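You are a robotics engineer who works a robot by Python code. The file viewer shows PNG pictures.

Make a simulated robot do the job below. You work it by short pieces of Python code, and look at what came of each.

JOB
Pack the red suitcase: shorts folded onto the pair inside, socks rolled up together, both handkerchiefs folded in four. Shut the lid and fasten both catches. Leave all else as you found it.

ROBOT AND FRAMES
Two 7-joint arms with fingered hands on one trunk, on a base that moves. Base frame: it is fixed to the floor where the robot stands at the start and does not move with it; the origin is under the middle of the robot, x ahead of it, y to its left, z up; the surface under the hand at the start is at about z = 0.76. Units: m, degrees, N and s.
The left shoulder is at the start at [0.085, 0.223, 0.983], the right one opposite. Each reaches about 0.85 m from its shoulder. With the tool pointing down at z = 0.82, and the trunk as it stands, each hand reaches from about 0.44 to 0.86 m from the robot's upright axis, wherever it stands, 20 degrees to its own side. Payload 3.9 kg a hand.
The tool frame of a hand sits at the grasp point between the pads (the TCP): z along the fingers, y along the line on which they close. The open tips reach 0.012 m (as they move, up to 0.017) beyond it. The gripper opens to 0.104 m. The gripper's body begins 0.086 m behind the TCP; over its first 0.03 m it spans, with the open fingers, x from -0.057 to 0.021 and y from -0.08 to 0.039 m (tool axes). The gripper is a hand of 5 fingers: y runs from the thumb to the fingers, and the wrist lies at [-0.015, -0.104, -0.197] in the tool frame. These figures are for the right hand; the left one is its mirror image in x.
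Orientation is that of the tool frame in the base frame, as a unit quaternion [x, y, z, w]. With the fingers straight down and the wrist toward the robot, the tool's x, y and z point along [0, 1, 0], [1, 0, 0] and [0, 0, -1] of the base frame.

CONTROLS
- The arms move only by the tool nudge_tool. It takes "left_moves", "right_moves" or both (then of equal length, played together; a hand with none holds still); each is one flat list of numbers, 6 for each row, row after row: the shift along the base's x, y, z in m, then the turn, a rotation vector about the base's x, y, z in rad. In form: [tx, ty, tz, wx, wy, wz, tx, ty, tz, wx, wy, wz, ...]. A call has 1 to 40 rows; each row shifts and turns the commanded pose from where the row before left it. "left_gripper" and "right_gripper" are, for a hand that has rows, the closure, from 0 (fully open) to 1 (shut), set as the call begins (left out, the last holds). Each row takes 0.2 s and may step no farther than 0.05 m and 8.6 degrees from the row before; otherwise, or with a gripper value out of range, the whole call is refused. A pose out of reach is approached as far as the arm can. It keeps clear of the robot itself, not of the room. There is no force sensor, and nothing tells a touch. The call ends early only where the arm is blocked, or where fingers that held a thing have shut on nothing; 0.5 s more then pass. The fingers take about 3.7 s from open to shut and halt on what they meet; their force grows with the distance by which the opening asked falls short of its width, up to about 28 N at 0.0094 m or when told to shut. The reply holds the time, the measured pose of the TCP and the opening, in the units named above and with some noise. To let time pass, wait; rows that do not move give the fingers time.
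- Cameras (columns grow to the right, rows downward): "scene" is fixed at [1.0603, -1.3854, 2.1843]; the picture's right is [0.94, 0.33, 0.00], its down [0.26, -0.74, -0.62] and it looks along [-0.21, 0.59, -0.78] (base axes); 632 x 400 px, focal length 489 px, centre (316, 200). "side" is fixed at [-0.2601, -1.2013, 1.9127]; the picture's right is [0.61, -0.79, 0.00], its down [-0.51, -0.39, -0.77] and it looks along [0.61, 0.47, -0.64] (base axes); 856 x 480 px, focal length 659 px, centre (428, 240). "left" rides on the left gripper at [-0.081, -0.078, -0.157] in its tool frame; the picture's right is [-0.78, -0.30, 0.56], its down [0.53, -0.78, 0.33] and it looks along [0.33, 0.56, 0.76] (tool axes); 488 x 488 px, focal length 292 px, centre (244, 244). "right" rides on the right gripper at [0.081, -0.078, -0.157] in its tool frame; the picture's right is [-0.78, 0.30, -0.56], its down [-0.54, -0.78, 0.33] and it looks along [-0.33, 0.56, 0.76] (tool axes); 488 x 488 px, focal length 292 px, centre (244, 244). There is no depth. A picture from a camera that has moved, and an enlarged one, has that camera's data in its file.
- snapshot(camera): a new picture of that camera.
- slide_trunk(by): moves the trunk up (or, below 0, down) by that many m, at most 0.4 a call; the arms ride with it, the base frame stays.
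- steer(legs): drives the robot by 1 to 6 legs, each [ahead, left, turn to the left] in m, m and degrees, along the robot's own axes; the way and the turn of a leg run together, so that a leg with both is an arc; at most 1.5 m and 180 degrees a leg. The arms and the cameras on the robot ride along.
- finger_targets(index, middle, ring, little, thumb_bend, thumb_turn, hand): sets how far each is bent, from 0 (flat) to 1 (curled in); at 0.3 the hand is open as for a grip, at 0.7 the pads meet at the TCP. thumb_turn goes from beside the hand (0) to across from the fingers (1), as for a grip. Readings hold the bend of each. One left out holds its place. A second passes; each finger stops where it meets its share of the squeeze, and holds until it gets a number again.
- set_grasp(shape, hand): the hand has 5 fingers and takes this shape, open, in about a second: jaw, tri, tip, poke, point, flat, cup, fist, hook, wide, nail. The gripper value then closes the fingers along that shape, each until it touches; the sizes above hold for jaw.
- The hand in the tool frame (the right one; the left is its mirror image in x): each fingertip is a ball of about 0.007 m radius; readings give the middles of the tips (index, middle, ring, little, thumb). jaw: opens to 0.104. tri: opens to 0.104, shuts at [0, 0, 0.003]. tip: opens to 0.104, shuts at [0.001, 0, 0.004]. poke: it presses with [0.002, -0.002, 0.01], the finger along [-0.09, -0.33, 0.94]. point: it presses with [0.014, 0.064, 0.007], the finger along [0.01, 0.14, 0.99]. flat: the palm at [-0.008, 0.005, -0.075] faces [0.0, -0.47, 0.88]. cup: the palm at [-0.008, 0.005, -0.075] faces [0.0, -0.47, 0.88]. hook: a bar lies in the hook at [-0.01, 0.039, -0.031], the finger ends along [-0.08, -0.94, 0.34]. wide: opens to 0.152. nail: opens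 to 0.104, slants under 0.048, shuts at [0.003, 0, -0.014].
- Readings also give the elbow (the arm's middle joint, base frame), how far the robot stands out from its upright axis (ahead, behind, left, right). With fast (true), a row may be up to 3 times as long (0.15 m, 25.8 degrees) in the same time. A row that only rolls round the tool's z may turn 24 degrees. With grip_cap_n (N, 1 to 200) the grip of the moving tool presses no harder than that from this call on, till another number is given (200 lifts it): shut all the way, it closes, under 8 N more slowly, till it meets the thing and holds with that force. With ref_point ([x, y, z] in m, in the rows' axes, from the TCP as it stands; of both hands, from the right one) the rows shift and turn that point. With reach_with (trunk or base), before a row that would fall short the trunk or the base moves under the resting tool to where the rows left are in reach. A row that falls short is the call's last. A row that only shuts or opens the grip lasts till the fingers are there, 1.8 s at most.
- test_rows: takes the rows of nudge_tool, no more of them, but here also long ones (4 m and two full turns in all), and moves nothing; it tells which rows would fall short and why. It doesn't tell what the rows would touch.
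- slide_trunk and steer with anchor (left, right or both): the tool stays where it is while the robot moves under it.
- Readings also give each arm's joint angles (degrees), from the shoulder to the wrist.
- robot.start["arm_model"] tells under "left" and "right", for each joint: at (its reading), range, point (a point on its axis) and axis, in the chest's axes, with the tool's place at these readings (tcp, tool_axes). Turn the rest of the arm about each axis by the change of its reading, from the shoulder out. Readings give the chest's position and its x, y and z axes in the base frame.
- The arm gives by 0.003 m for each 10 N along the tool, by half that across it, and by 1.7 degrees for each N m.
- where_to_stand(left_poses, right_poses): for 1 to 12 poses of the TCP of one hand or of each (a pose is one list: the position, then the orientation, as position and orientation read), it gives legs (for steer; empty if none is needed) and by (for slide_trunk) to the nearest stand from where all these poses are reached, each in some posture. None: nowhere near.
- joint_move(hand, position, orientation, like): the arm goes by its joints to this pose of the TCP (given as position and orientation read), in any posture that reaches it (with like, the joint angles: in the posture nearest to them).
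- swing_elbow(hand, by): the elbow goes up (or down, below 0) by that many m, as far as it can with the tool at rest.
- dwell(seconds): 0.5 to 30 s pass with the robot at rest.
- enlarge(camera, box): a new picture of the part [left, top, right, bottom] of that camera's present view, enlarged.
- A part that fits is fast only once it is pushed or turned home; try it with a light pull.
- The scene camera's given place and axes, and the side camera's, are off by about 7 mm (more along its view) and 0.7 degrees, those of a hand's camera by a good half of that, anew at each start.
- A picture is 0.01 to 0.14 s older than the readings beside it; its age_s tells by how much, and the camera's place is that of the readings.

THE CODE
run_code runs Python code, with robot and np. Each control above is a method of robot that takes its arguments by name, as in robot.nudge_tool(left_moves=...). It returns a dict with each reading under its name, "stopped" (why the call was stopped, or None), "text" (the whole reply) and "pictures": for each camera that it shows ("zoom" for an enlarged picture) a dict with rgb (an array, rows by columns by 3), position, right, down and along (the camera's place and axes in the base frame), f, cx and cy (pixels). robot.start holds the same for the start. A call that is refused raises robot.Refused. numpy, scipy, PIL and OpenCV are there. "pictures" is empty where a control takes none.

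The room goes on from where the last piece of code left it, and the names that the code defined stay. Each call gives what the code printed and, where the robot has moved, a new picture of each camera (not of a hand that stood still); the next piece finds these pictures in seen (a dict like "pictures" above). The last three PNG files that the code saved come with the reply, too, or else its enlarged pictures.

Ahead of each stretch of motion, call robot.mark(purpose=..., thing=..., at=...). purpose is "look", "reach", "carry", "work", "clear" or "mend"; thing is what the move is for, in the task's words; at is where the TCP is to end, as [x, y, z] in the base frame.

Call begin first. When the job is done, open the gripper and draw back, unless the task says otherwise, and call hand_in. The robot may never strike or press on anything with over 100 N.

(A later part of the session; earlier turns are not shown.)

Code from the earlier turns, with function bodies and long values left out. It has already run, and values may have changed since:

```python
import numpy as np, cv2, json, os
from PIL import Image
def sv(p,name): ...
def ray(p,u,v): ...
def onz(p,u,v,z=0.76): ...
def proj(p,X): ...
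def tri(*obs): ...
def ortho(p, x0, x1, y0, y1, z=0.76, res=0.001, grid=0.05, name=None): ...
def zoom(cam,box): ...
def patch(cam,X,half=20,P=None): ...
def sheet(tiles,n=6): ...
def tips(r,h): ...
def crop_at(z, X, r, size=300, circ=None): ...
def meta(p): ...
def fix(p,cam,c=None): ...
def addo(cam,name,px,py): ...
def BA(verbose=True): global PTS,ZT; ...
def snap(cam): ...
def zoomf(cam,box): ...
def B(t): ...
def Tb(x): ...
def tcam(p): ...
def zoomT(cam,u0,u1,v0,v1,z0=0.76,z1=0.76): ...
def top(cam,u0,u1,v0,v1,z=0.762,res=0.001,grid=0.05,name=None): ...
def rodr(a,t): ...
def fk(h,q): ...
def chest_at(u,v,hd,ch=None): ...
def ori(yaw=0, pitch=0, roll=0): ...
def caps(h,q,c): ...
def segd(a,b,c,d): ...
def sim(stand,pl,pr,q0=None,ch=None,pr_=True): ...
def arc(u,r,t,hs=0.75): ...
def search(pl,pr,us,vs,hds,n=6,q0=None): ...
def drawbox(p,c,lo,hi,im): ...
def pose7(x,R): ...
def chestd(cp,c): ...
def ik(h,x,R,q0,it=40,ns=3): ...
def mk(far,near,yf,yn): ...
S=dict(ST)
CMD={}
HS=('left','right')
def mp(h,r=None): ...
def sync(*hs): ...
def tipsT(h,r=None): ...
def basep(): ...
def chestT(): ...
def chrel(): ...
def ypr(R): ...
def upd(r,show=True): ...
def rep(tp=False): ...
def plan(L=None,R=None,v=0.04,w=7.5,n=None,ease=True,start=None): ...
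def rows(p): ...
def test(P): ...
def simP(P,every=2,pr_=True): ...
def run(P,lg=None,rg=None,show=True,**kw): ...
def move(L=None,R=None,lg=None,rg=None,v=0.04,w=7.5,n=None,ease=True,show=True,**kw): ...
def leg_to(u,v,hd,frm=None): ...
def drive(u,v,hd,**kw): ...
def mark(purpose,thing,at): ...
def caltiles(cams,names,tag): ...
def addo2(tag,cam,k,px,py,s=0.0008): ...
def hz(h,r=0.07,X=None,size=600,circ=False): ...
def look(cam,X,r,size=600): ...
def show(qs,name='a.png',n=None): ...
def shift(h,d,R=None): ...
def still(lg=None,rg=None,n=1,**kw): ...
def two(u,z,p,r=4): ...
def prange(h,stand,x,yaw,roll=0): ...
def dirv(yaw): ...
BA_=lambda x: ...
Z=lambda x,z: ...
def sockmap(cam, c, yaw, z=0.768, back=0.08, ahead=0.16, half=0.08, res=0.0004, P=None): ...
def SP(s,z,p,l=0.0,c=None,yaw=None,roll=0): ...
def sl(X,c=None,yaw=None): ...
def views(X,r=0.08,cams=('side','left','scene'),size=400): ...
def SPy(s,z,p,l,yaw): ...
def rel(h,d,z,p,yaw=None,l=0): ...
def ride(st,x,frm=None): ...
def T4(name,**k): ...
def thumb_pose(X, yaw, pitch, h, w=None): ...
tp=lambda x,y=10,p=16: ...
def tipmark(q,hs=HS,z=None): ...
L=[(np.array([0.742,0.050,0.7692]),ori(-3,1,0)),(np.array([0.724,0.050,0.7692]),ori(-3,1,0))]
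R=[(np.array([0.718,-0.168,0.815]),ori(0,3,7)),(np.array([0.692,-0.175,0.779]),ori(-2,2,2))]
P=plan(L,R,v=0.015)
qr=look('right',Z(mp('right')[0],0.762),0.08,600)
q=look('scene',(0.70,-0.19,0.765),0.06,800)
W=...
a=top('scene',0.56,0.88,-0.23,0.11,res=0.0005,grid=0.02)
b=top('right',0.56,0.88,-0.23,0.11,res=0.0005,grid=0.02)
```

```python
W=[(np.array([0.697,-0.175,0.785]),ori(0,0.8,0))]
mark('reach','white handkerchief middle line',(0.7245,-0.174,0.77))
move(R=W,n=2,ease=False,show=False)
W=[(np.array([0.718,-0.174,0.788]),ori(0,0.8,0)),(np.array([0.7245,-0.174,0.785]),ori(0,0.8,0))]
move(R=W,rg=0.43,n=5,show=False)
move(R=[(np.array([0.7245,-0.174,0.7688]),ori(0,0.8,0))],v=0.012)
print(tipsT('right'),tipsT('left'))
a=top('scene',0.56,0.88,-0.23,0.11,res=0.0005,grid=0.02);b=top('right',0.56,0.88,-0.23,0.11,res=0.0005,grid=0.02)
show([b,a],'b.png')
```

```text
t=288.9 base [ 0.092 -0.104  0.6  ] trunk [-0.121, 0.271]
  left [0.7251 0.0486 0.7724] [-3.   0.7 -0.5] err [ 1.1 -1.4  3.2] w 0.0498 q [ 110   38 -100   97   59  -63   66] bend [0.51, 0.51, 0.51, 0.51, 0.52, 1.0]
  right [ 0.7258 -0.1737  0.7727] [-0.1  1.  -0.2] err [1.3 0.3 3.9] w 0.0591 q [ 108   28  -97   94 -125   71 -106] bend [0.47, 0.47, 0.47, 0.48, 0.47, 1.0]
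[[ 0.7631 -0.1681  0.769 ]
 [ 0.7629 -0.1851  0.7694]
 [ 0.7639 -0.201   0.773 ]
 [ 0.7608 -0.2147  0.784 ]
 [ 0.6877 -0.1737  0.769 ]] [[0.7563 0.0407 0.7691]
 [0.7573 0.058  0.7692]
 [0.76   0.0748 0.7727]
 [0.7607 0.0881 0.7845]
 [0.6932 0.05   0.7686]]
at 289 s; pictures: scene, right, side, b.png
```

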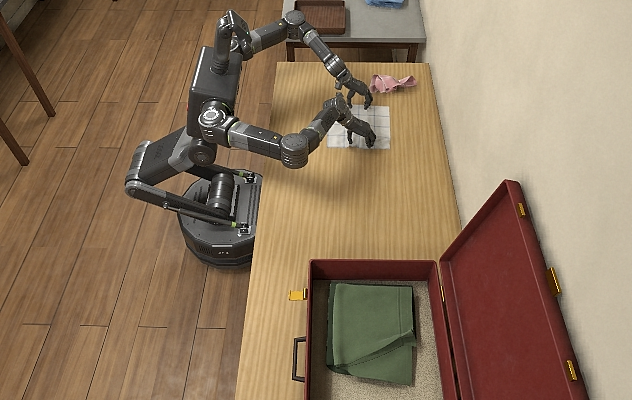

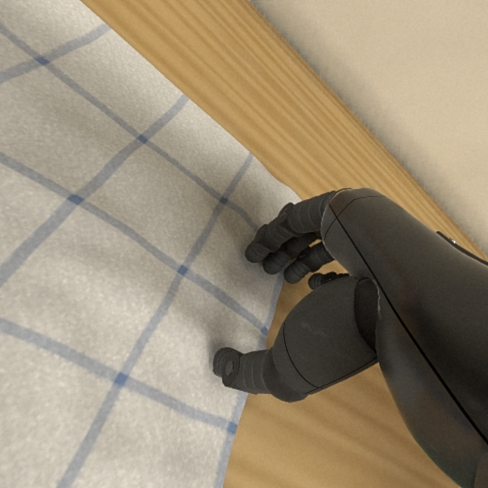

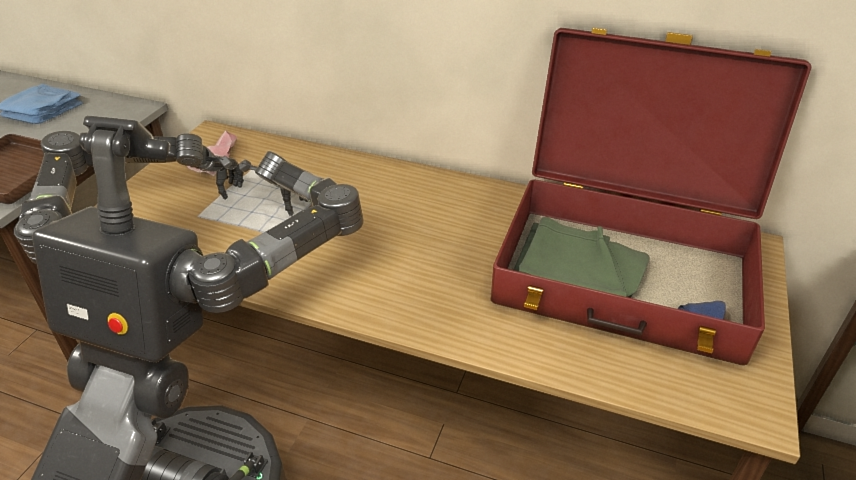

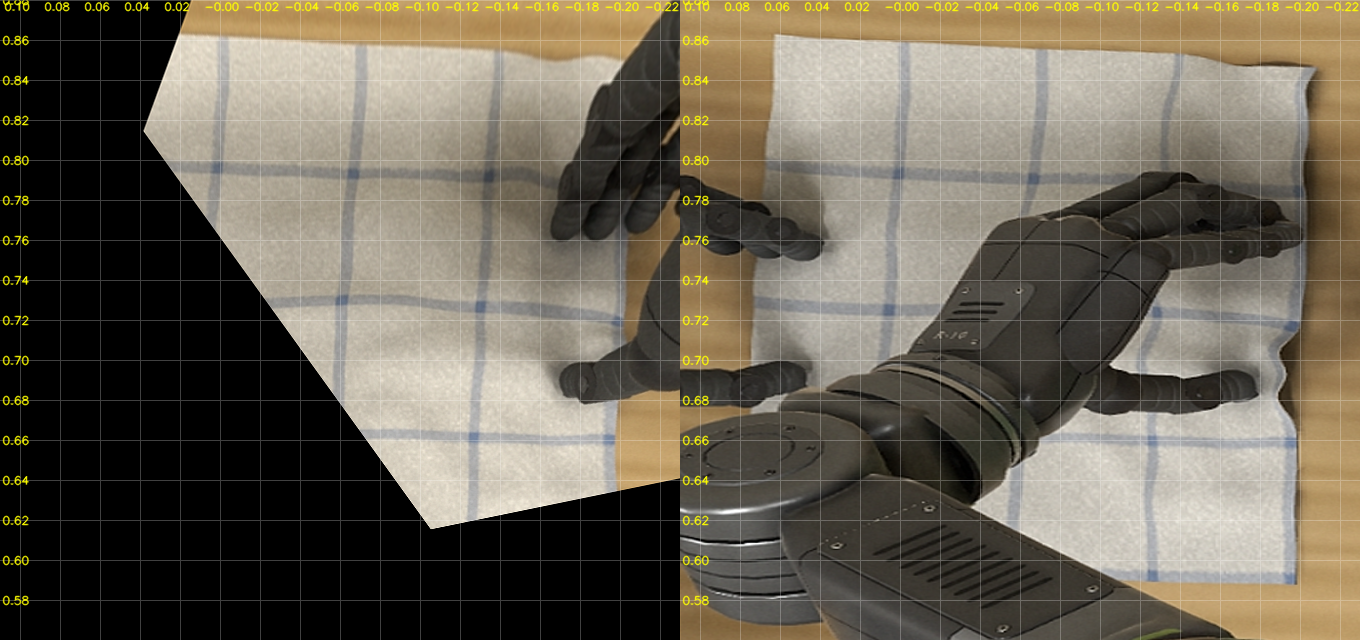

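```python
def pinch_plan(hs,z=0.7688,dv={},off=0.001,yaw={}):
    n=int(np.ceil(max(S[h+'_grip_width'] for h in hs)/0.028/0.2))+1;P={}
    for h in hs:
        x0,R0=CMD[h];y0,p0,r0=ypr(R0);s0=S[h+'_grip_width']+0.014;P[h]=[CMD[h]]
        for i in range(1,n+1):
            s=max(0.02,s0-0.028*0.2*i);f=i/n
            P[h].append((Z(x0+np.array([0,dv.get(h,0)*f,0]),z),ori(y0+(yaw.get(h,y0)-y0)*f,np.degrees(np.arctan(off/s)),r0)))
    return P
P=pinch_plan(HS,dv={'left':-0.002,'right':0.001},yaw={'left':-2});print(simP(P,pr_=False))
mark('work','white handkerchief (first fold)',P['right'][-1][0])
run(P,lg=1,rg=1)
q0=[hz(h,0.05,size=400) for h in HS]+[look('scene',(0.725,-0.06,0.77),0.17,400)]
move([shift('left',(0,0,0.035))],[shift('right',(0,0,0.032))],v=0.012)
show(q0+[hz(h,0.05,size=400) for h in HS]+[look('scene',(0.725,-0.06,0.77),0.17,400)],'a.png',3)
```

```text
[np.float64(6.398088040199606e-15), np.float64(0.0061280856671336835), np.float64(0.2516592105816707)]
t=291.8 base [ 0.091 -0.104  0.6  ] trunk [-0.121, 0.271]
  left [0.7256 0.0466 0.7722] [-2.   3.  -0.2] err [ 1.6 -1.4  3.4] w 0.0 q [ 109   38 -100   98   55  -63   69] bend [0.7, 0.72, 0.72, 0.72, 0.7, 1.0]
  right [ 0.7251 -0.1717  0.7716] [-0.   2.4  0.2] err [0.6 1.3 2.8] w 0.0084 q [ 107   29  -97   95 -127   71 -104] bend [0.73, 0.73, 0.72, 0.45, 0.58, 1.0]
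t=293.3 base [ 0.092 -0.104  0.6  ] trunk [-0.121, 0.271]
  left [0.7258 0.0471 0.8041] [-2.   2.6 -0. ] err [ 1.8 -0.9  0.3] w 0.0 q [112  38 -98  98  59 -66  66] bend [0.7, 0.71, 0.71, 0.71, 0.71, 1.0]
  right [ 0.7256 -0.1724  0.8002] [-0.   2.7 -0. ] err [ 1.1  0.6 -0.6] w 0.0 q [ 110   29  -96   96 -124   73 -105] bend [0.72, 0.73, 0.72, 0.47, 0.61, 1.0]
at 293 s; pictures: scene, right, left, side, a.png
```

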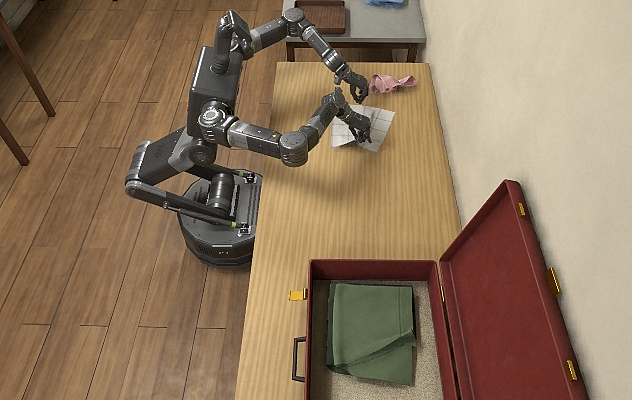

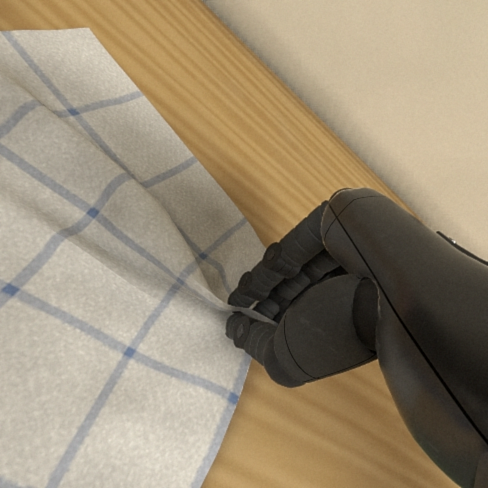

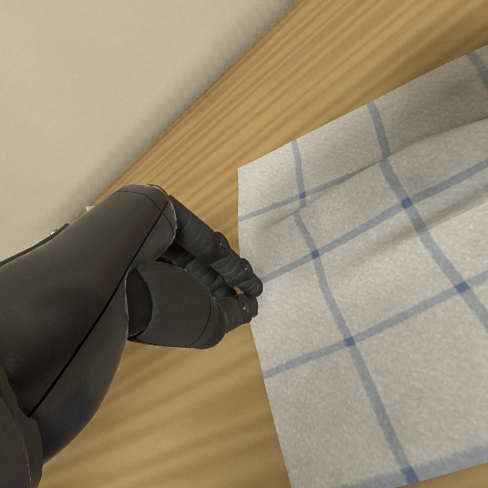

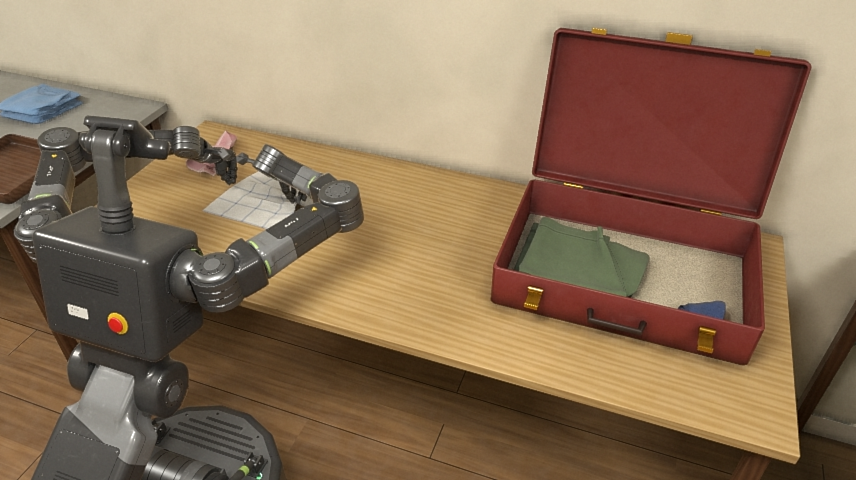

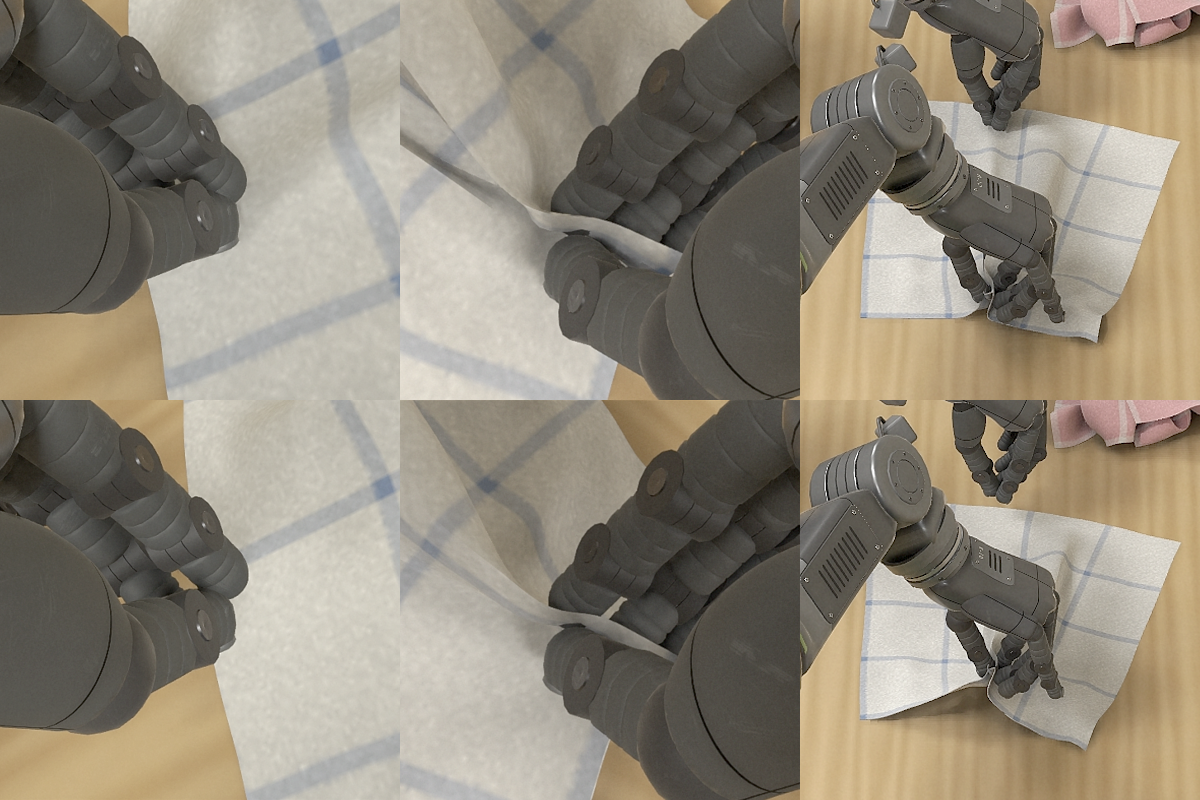

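```python
a=top('scene',0.56,0.92,-0.23,0.13,res=0.00055,grid=0.02);b=top('left',0.56,0.92,-0.23,0.13,res=0.00055,grid=0.02)
show([b,a],'b.png')
Q={c:look(c,(0.76,0.02,0.765),0.09,700) for c in('side','left')}
Q['r']=hz('right',0.05,size=700);Q['s']=look('scene',mp('right')[0],0.07,700)
show(list(Q.values()),'a.png',2)
```

```text
at 293 s; pictures: b.png, a.png
```

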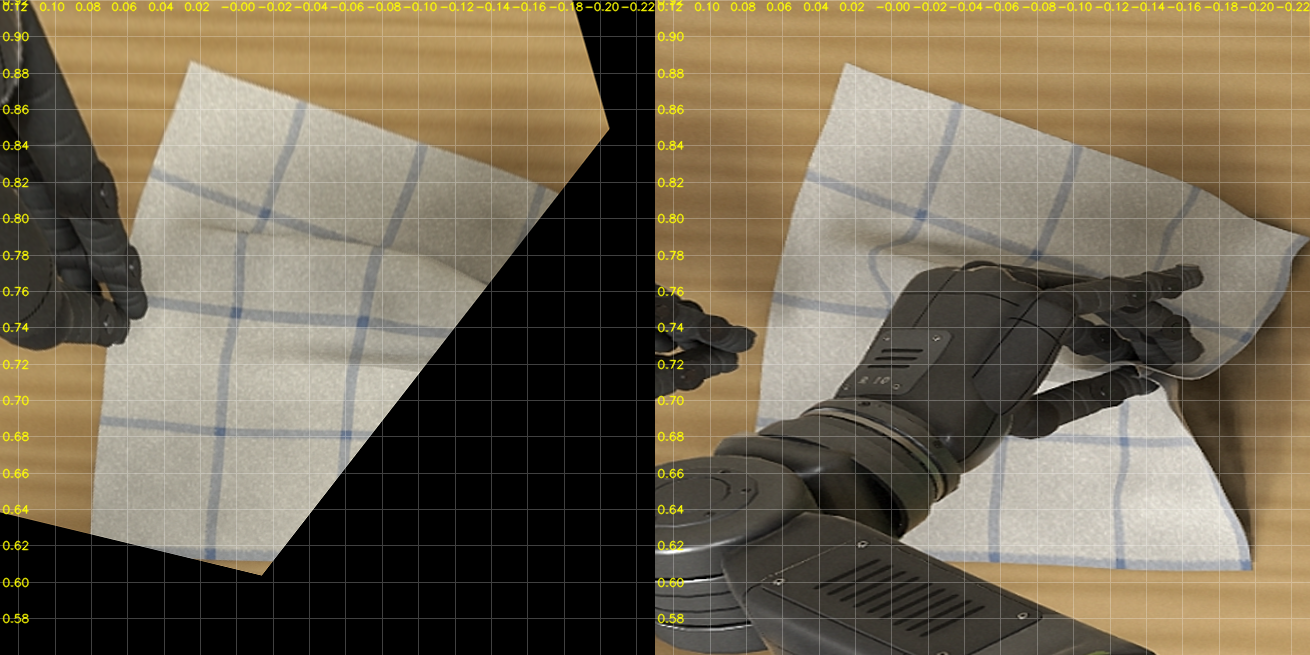

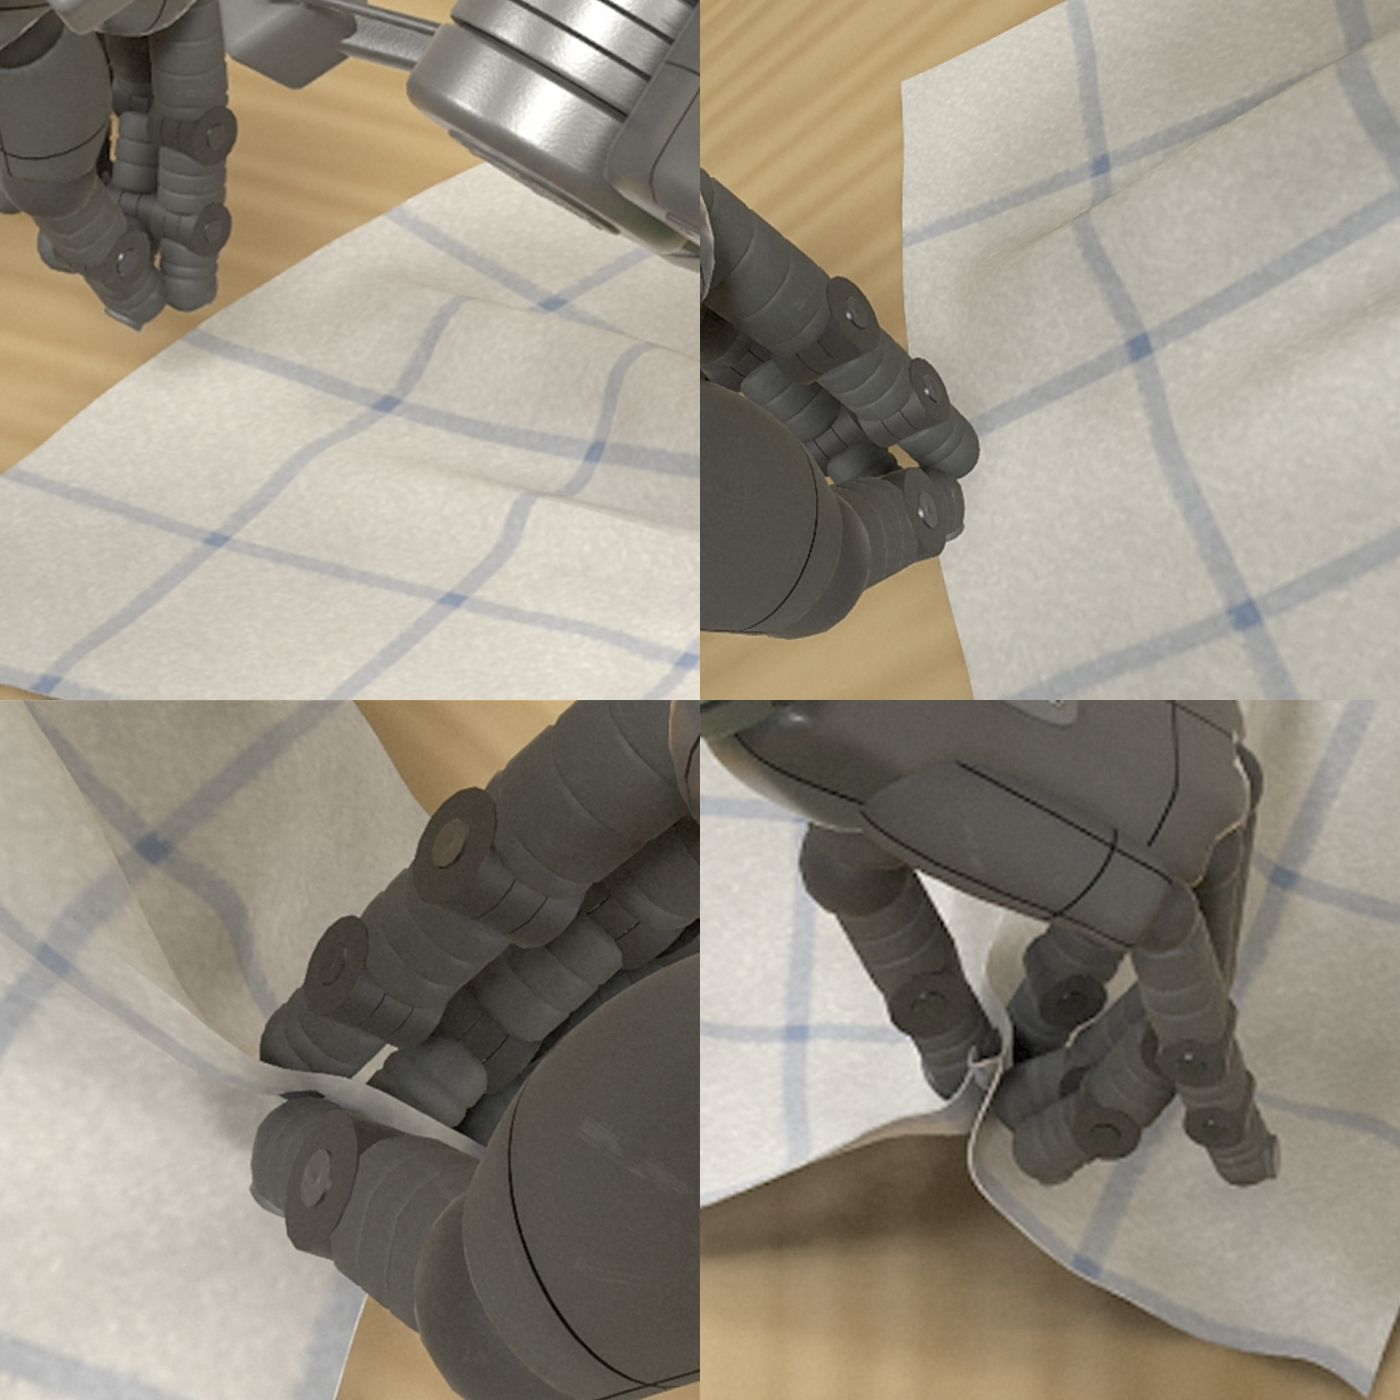

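```python
L=[(np.array([0.74,0.044,0.80]),ori(-6,1,-1)),(np.array([0.7535,0.038,0.787]),ori(-9,0,-1))]
R=[(np.array([0.727,-0.174,0.806]),ori(0,2.7,6)),(np.array([0.729,-0.174,0.812]),ori(0,2.7,10))]
P=plan(L,R,v=0.02,n=13);print(simP(P,pr_=False))
P2=plan(L=[(np.array([0.7535,0.038,0.7678]),ori(-9,0,0))],R=[R[-1]],v=0.012,start={'left':L[-1],'right':R[-1]});print(simP(P2,pr_=False))
mark('mend','white handkerchief middle line',L[-1][0])
run(P,lg=0.25)
ql=look('left',Z(mp('left')[0],0.762),0.09,600)
b=top('left',0.62,0.92,-0.13,0.13,res=0.0005,grid=0.02)
show([tipmark(ql,['left']),b['rgb'] if isinstance(b,dict) else b],'a.png',2)
print(tipsT('left'))
```

```text
[np.float64(3.050875620427187e-14), np.float64(0.008173961466568399), np.float64(0.24744095851062647)]
[np.float64(7.864905983281963e-13), np.float64(0.04571300748112772), np.float64(0.25630043398377644)]
t=296.4 base [ 0.092 -0.104  0.6  ] trunk [-0.121, 0.271]
  left [0.7547 0.037  0.7862] [-8.7 -0.  -1.4] err [ 1.2 -1.  -0.8] w 0.0777 q [110  34 -98  88  66 -59  53] bend [0.4, 0.4, 0.4, 0.4, 0.4, 0.99]
  right [ 0.73   -0.1731  0.8105] [-0.1  2.9 10. ] err [ 1.   0.9 -1.5] w 0.0 q [ 108   34  -92   97 -122   65 -105] bend [0.72, 0.73, 0.72, 0.46, 0.61, 1.0]
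Traceback (most recent call last):
  File "code108", line 9, in <module>
    show([tipmark(ql,['left']),b['rgb'] if isinstance(b,dict) else b],'a.png',2)
    ~~~~^^^^^^^^^^^^^^^^^^^^^^^^^^^^^^^^^^^^^^^^^^^^^^^^^^^^^^^^^^^^^^^^^^^^^^^^
  File "code18", line 14, in show
    def show(qs,name='a.png',n=None): Image.fromarray(sheet([q['rgb'] if isinstance(q,dict) else q for q in qs],n or len(qs))).save(name)
                                                      ~~~~~^^^^^^^^^^^^^^^^^^^^^^^^^^^^^^^^^^^^^^^^^^^^^^^^^^^^^^^^^^^^^^^^^^
  File "code5", line 29, in sheet
    return np.vstack([np.hstack(t[i:i+n]) for i in range(0,len(t),n)])
                      ~~~~~~~~~^^^^^^^^^^
ValueError: all the input array dimensions except for the concatenation axis must match exactly, but along dimension 0, the array at index 0 has size 600 and the array at index 1 has size 601
at 296 s; pictures: scene, right, left, side, 984_zoom.png, 986_zoom.png
```

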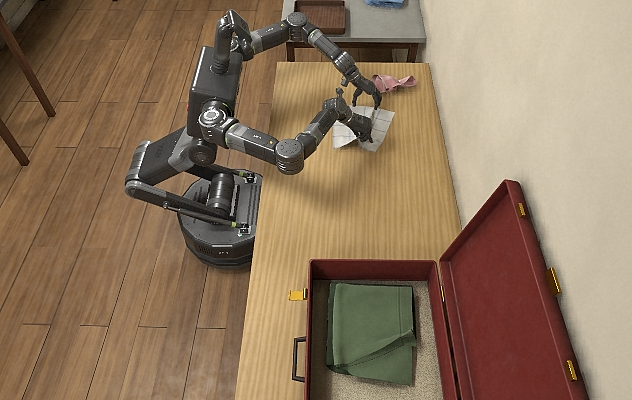

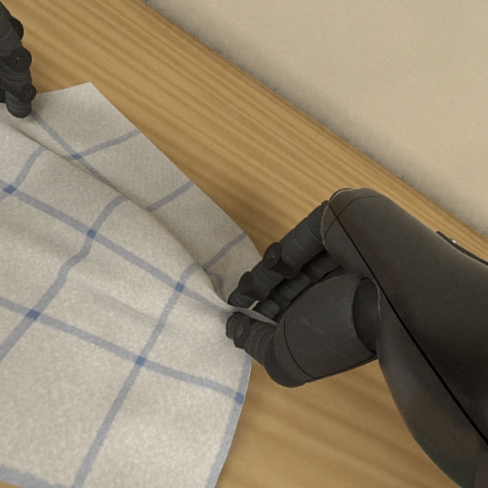

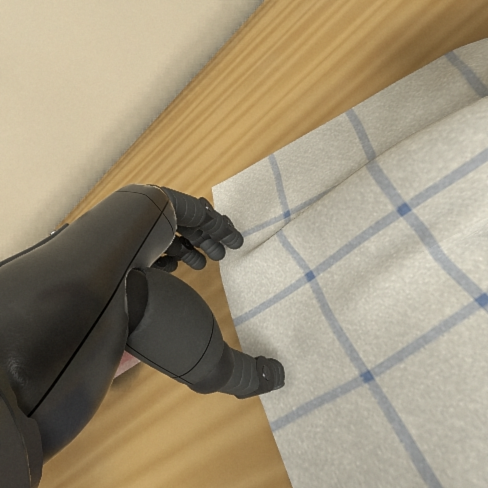

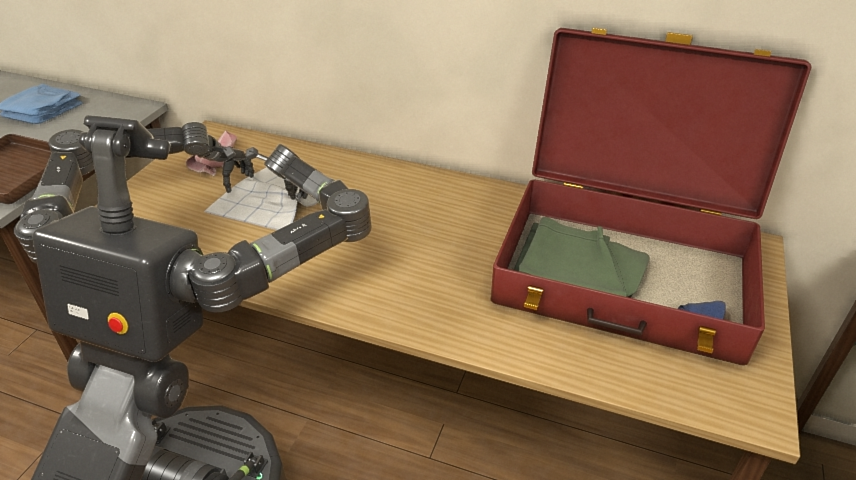

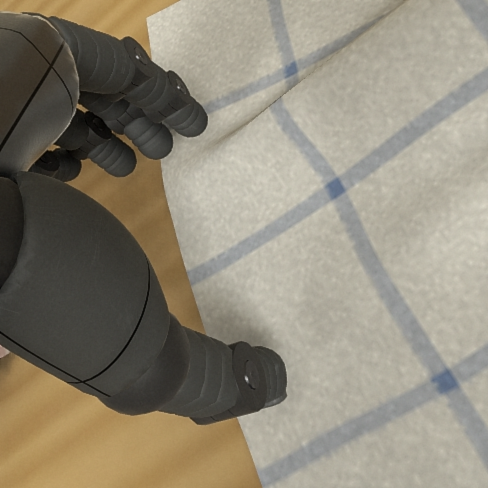

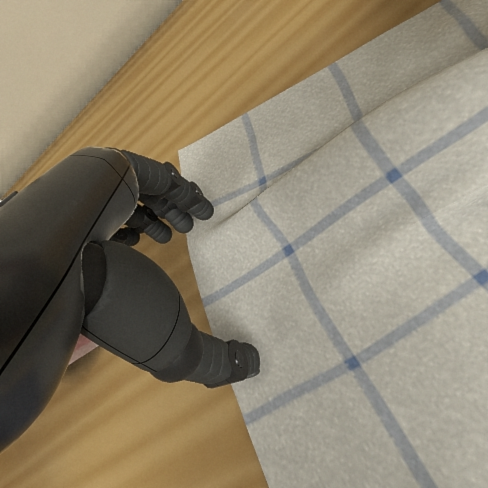

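```python
def show(qs,name='a.png',n=None):
    ims=[q['rgb'] if isinstance(q,dict) else q for q in qs]
    H=max(i.shape[0] for i in ims);W=max(i.shape[1] for i in ims)
    ims=[np.pad(i,((0,H-i.shape[0]),(0,W-i.shape[1]),(0,0))) for i in ims];n=n or len(ims)
    while len(ims)%n: ims.append(np.zeros_like(ims[0]))
    Image.fromarray(np.vstack([np.hstack(ims[i:i+n]) for i in range(0,len(ims),n)])).save(name)
show([tipmark(ql,['left']),b,top('scene',0.58,0.92,-0.13,0.13,res=0.00055,grid=0.02)],'a.png',3)
print(tipsT('left'))
```

```text
[[0.7991 0.0236 0.7823]
 [0.8019 0.0404 0.7817]
 [0.8041 0.0575 0.7857]
 [0.8082 0.0711 0.7993]
 [0.7077 0.0443 0.7832]]
at 296 s; pictures: a.png
```

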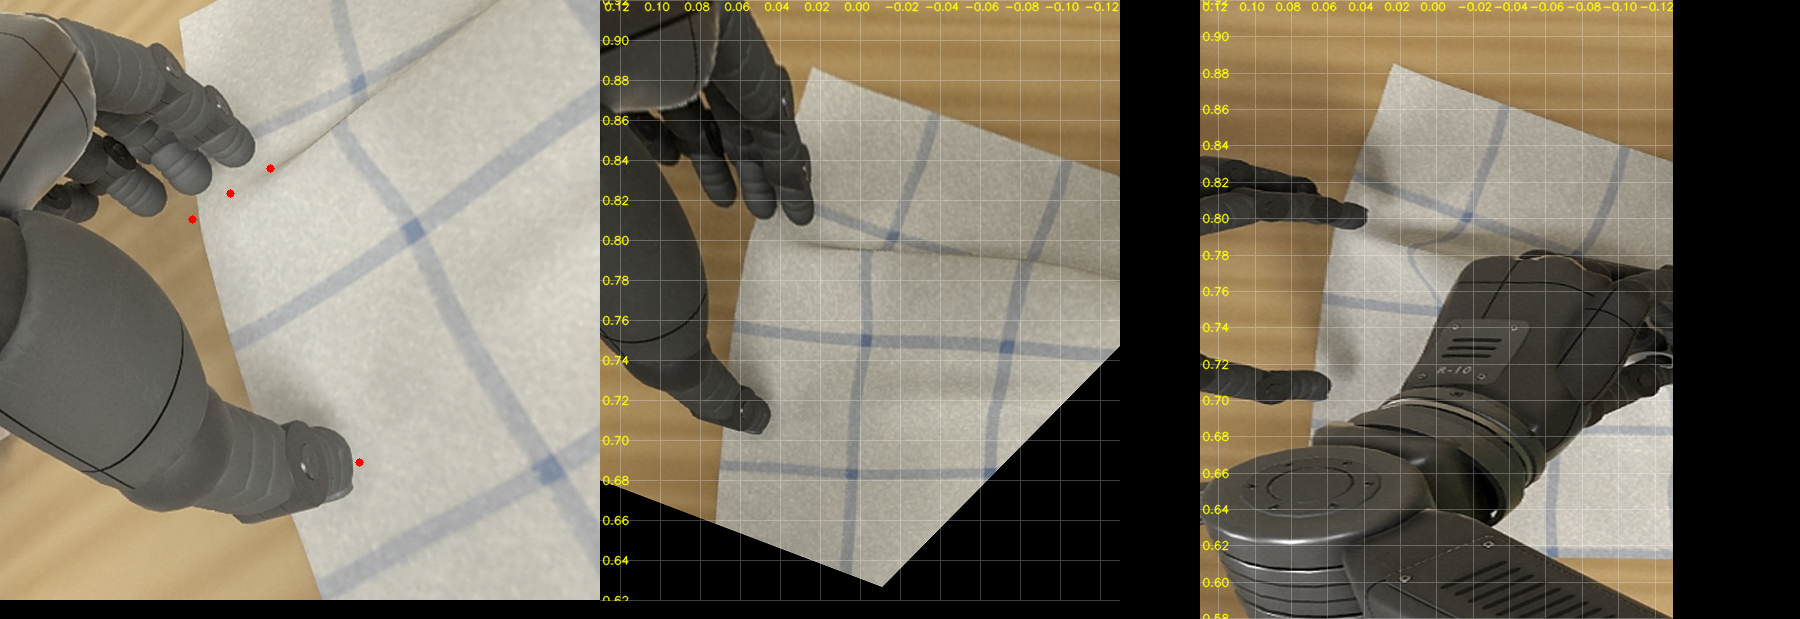

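```python
move(L=[(np.array([0.7535,0.037,0.7675]),ori(-9,0,0))],v=0.012)
print(tipsT('left')[:,2])
q1=look('left',Z(mp('left')[0],0.762),0.09,600)
move(L=[(np.array([0.7535,0.037,0.7678]),ori(-9,0,0))],lg=0.5,n=5,ease=False)
print(tipsT('left')[:,2])
show([q1,look('left',Z(mp('left')[0],0.762),0.09,600),look('side',Z(mp('left')[0],0.762),0.09,600)],'a.png',3)
```

```text
t=297.2 base [ 0.091 -0.104  0.6  ] trunk [-0.121, 0.271]
  left [0.7552 0.0354 0.771 ] [-9.1  0.2 -0.1] err [ 1.7 -1.6  3.5] w 0.0774 q [108  34 -98  87  64 -58  54] bend [0.4, 0.4, 0.4, 0.4, 0.4, 0.99]
  right [ 0.7297 -0.1732  0.8105] [-0.1  2.9 10. ] err [ 0.7  0.8 -1.5] w 0.0 q [ 108   34  -92   97 -122   65 -105] bend [0.72, 0.73, 0.72, 0.46, 0.61, 1.0]
[0.7672 0.7682 0.7713 0.7852 0.768 ]
STOPPED: stopped in row 3 (left hand): the held thing left the tool; the commanded pose is now the measured one
time: 299.1
left_position: [0.7112, 0.2606, 0.7723]
left_orientation: [0.654, 0.756, 0.002, 0.003]
left_grip_width: 0.0564
left_shape: jaw
left_bend: [0.48, 0.48, 0.5, 0.5, 0.49, 1.0]
left_fingertips: [[-0.0061, 0.0358, 0.0041], [0.011, 0.0356, 0.0044], [0.0274, 0.0335, -0.0004], [0.0421, 0.0349, -0.0114], [0.0002, -0.036, 0.0037]]
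left_joint angles: [108.4, 33.5, -98.2, 87.4, 63.7, -58.4, 53.5]
left_elbow: [0.344, 0.417, 1.002]
right_position: [0.7484, 0.0547, 0.8103]
right_orientation: [0.588, 0.804, 0.072, -0.055]
right_grip_width: 0.0
right_shape: jaw
right_bend: [0.72, 0.73, 0.72, 0.46, 0
t=299.1 base [ 0.091 -0.104  0.7  ] trunk [-0.121, 0.27]
  left [0.7566 0.0347 0.7723] [-9.2  0.4 -0.1] err [0. 0. 0.] w 0.0564 q [108  34 -98  87  64 -58  54] bend [0.48, 0.48, 0.5, 0.5, 0.49, 1.0]
  right [ 0.7302 -0.1729  0.8103] [-0.1  2.9 10. ] err [ 1.2  1.1 -1.7] w 0.0 q [ 108   34  -92   97 -122   65 -105] bend [0.72, 0.73, 0.72, 0.46, 0.61, 1.0]
Traceback (most recent call last):
  File "code110", line 4, in <module>
    move(L=[(np.array([0.7535,0.037,0.7678]),ori(-9,0,0))],lg=0.5,n=5,ease=False)
    ~~~~^^^^^^^^^^^^^^^^^^^^^^^^^^^^^^^^^^^^^^^^^^^^^^^^^^^^^^^^^^^^^^^^^^^^^^^^^
  File "code16", line 65, in move
    return run(plan(L,R,v,w,n,ease),lg,rg,show,**kw)
  File "code16", line 61, in run
    print(r['text'][:600]);sync(*P);rep();raise RuntimeError('stopped')
                                          ^^^^^^^^^^^^^^^^^^^^^^^^^^^^^
RuntimeError: stopped
at 299 s; pictures: scene, left, side, 992_zoom.png
```

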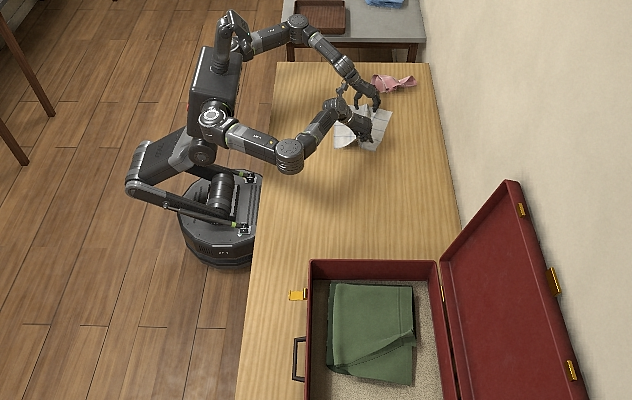

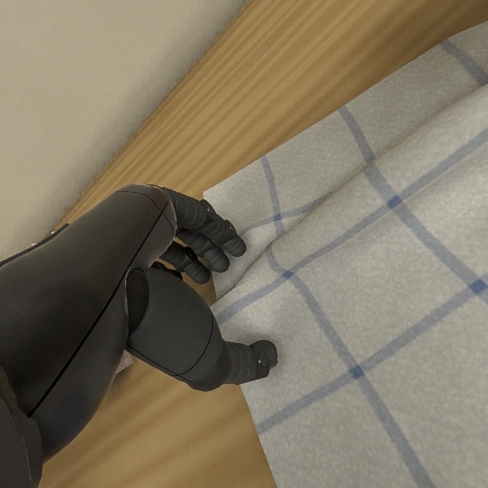

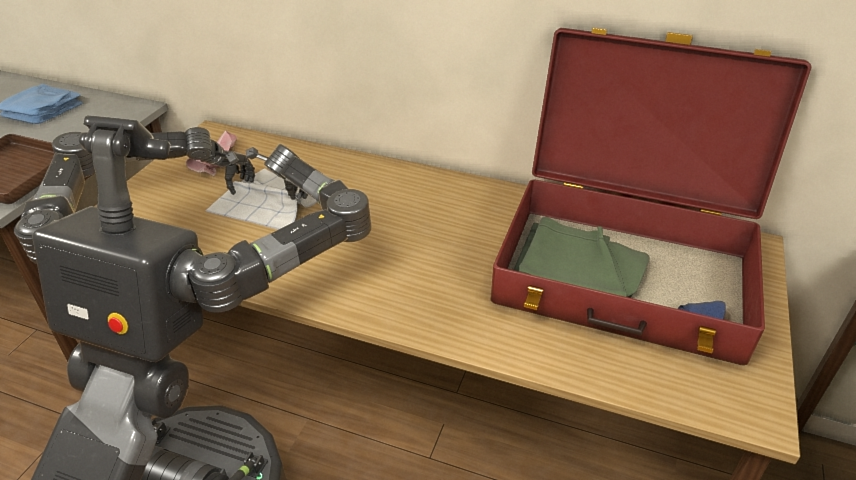

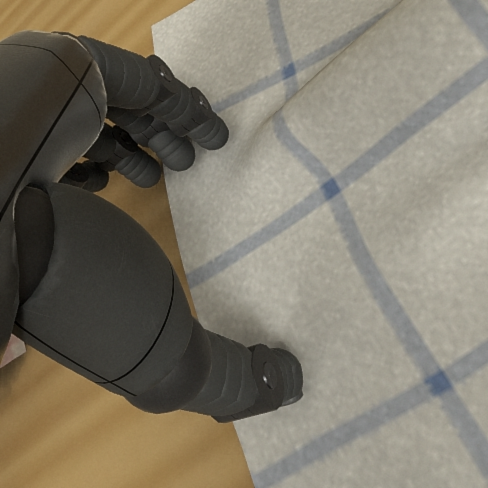

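```python
move(L=[(np.array([0.7555,0.035,0.7685]),ori(-9,0.2,0))],n=1,ease=False,show=False)
try:
    move(L=[(np.array([0.7555,0.035,0.7688]),ori(-8,1.5,0))],lg=1,n=11,ease=False)
except RuntimeError: pass
show([hz('left',0.05),look('scene',mp('left')[0],0.08,600),look('side',mp('left')[0],0.08,600)],'a.png',3)
```

```text
t=302.6 base [ 0.092 -0.104  0.6  ] trunk [-0.121, 0.27]
  left [0.7556 0.035  0.7732] [-7.7  1.6 -0.3] err [0.1 0.  4.4] w 0.0 q [108  34 -98  89  61 -59  57] bend [0.7, 0.71, 0.72, 0.72, 0.7, 1.0]
  right [ 0.7297 -0.1732  0.8107] [-0.1  2.9 10. ] err [ 0.7  0.8 -1.3] w 0.0 q [ 108   34  -92   97 -122   65 -105] bend [0.72, 0.73, 0.72, 0.46, 0.61, 1.0]
at 303 s; pictures: scene, left, side, a.png
```

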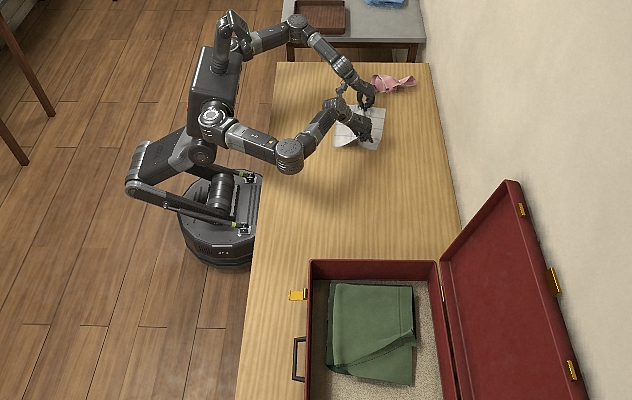

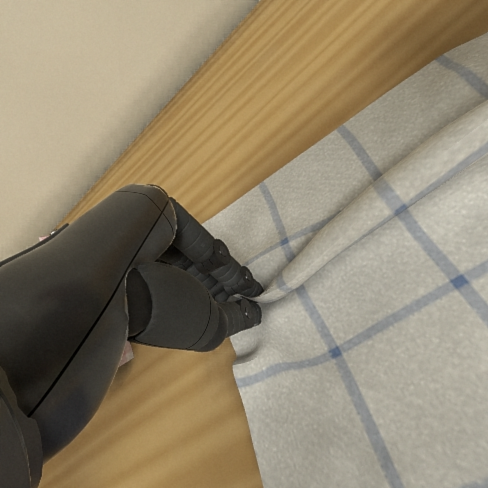

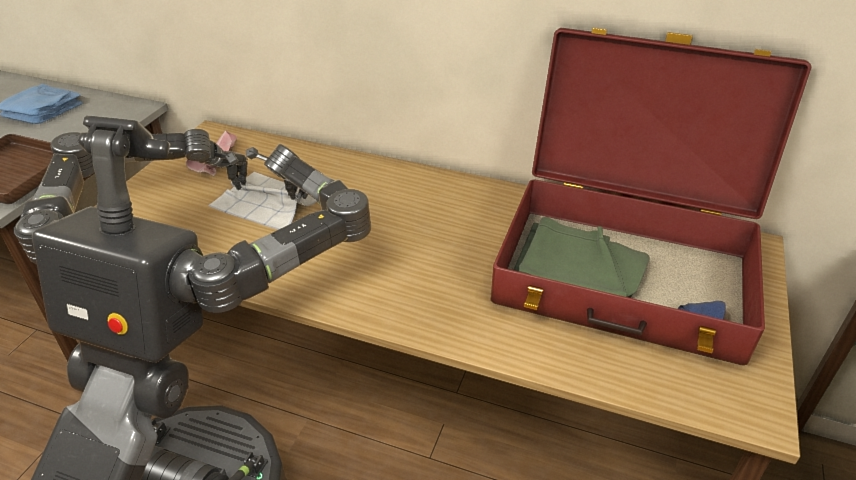

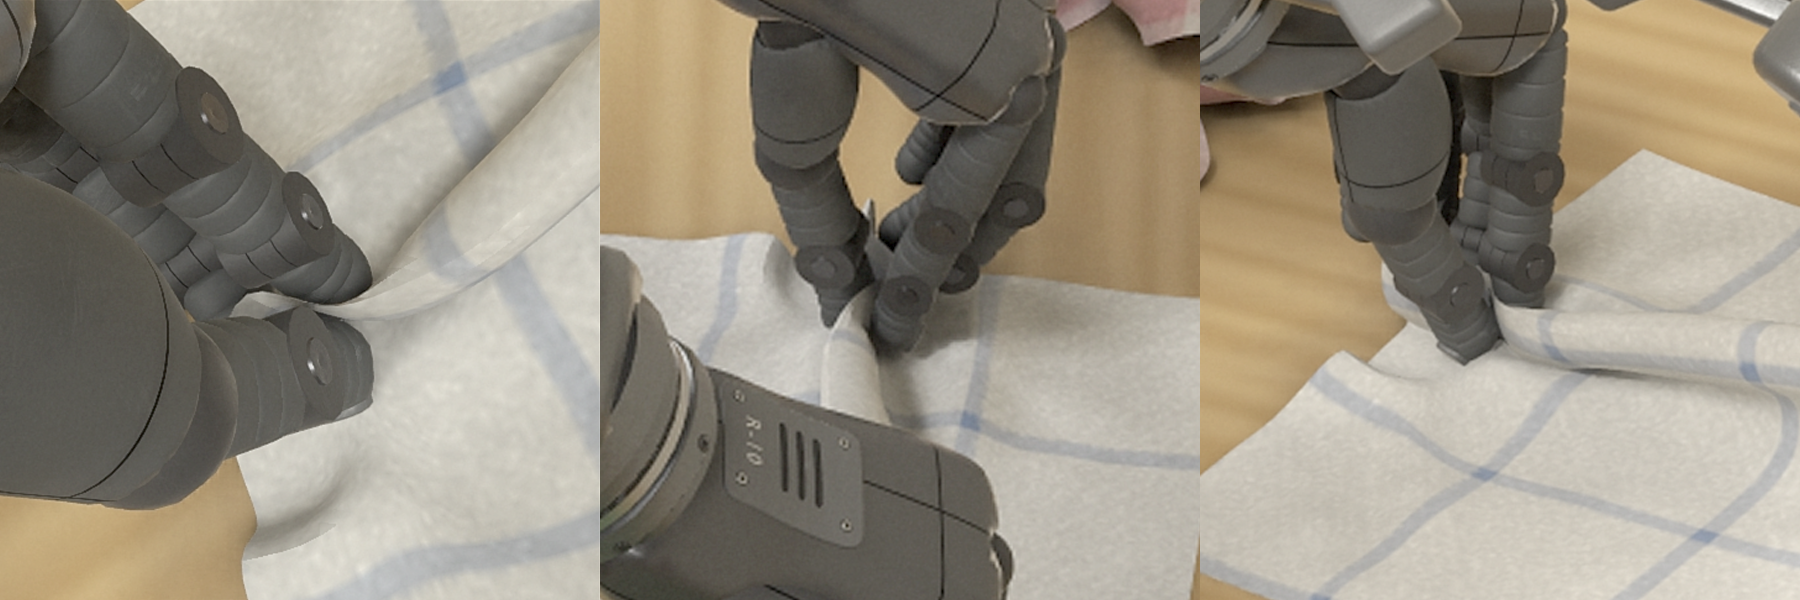

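```python
L=[(np.array([0.752,0.037,0.815]),ori(-5,3,-3)),(np.array([0.745,0.039,0.885]),ori(-2,3,-4))]
R=[(np.array([0.735,-0.174,0.835]),ori(0,3,8)),(np.array([0.745,-0.174,0.888]),ori(2,3,5))]
P=plan(L,R,v=0.018);print(simP(P,pr_=False))
mark('work','white handkerchief (first fold)',R[-1][0])
run(P)
X=(0.745,-0.07,0.83)
show([look('scene',X,0.17,700),look('side',X,0.17,700)],'a.png')
```

```text
[np.float64(4.929009025285997e-14), np.float64(0.026362729513168686), np.float64(0.2515915515850328)]
t=304.7 base [ 0.091 -0.104  0.6  ] trunk [-0.121, 0.27]
  left [0.7441 0.0396 0.8839] [-1.9  3.  -4.1] err [-0.9  0.6 -1.1] w 0.0 q [117  36 -92  92  69 -69  59] bend [0.7, 0.71, 0.72, 0.72, 0.7, 1.0]
  right [ 0.7458 -0.1727  0.8869] [1.8 3.1 5.1] err [ 0.8  1.3 -1.1] w 0.0 q [ 116   30  -89   90 -114   72 -115] bend [0.72, 0.73, 0.72, 0.46, 0.61, 1.0]
at 305 s; pictures: scene, right, left, side, a.png
```

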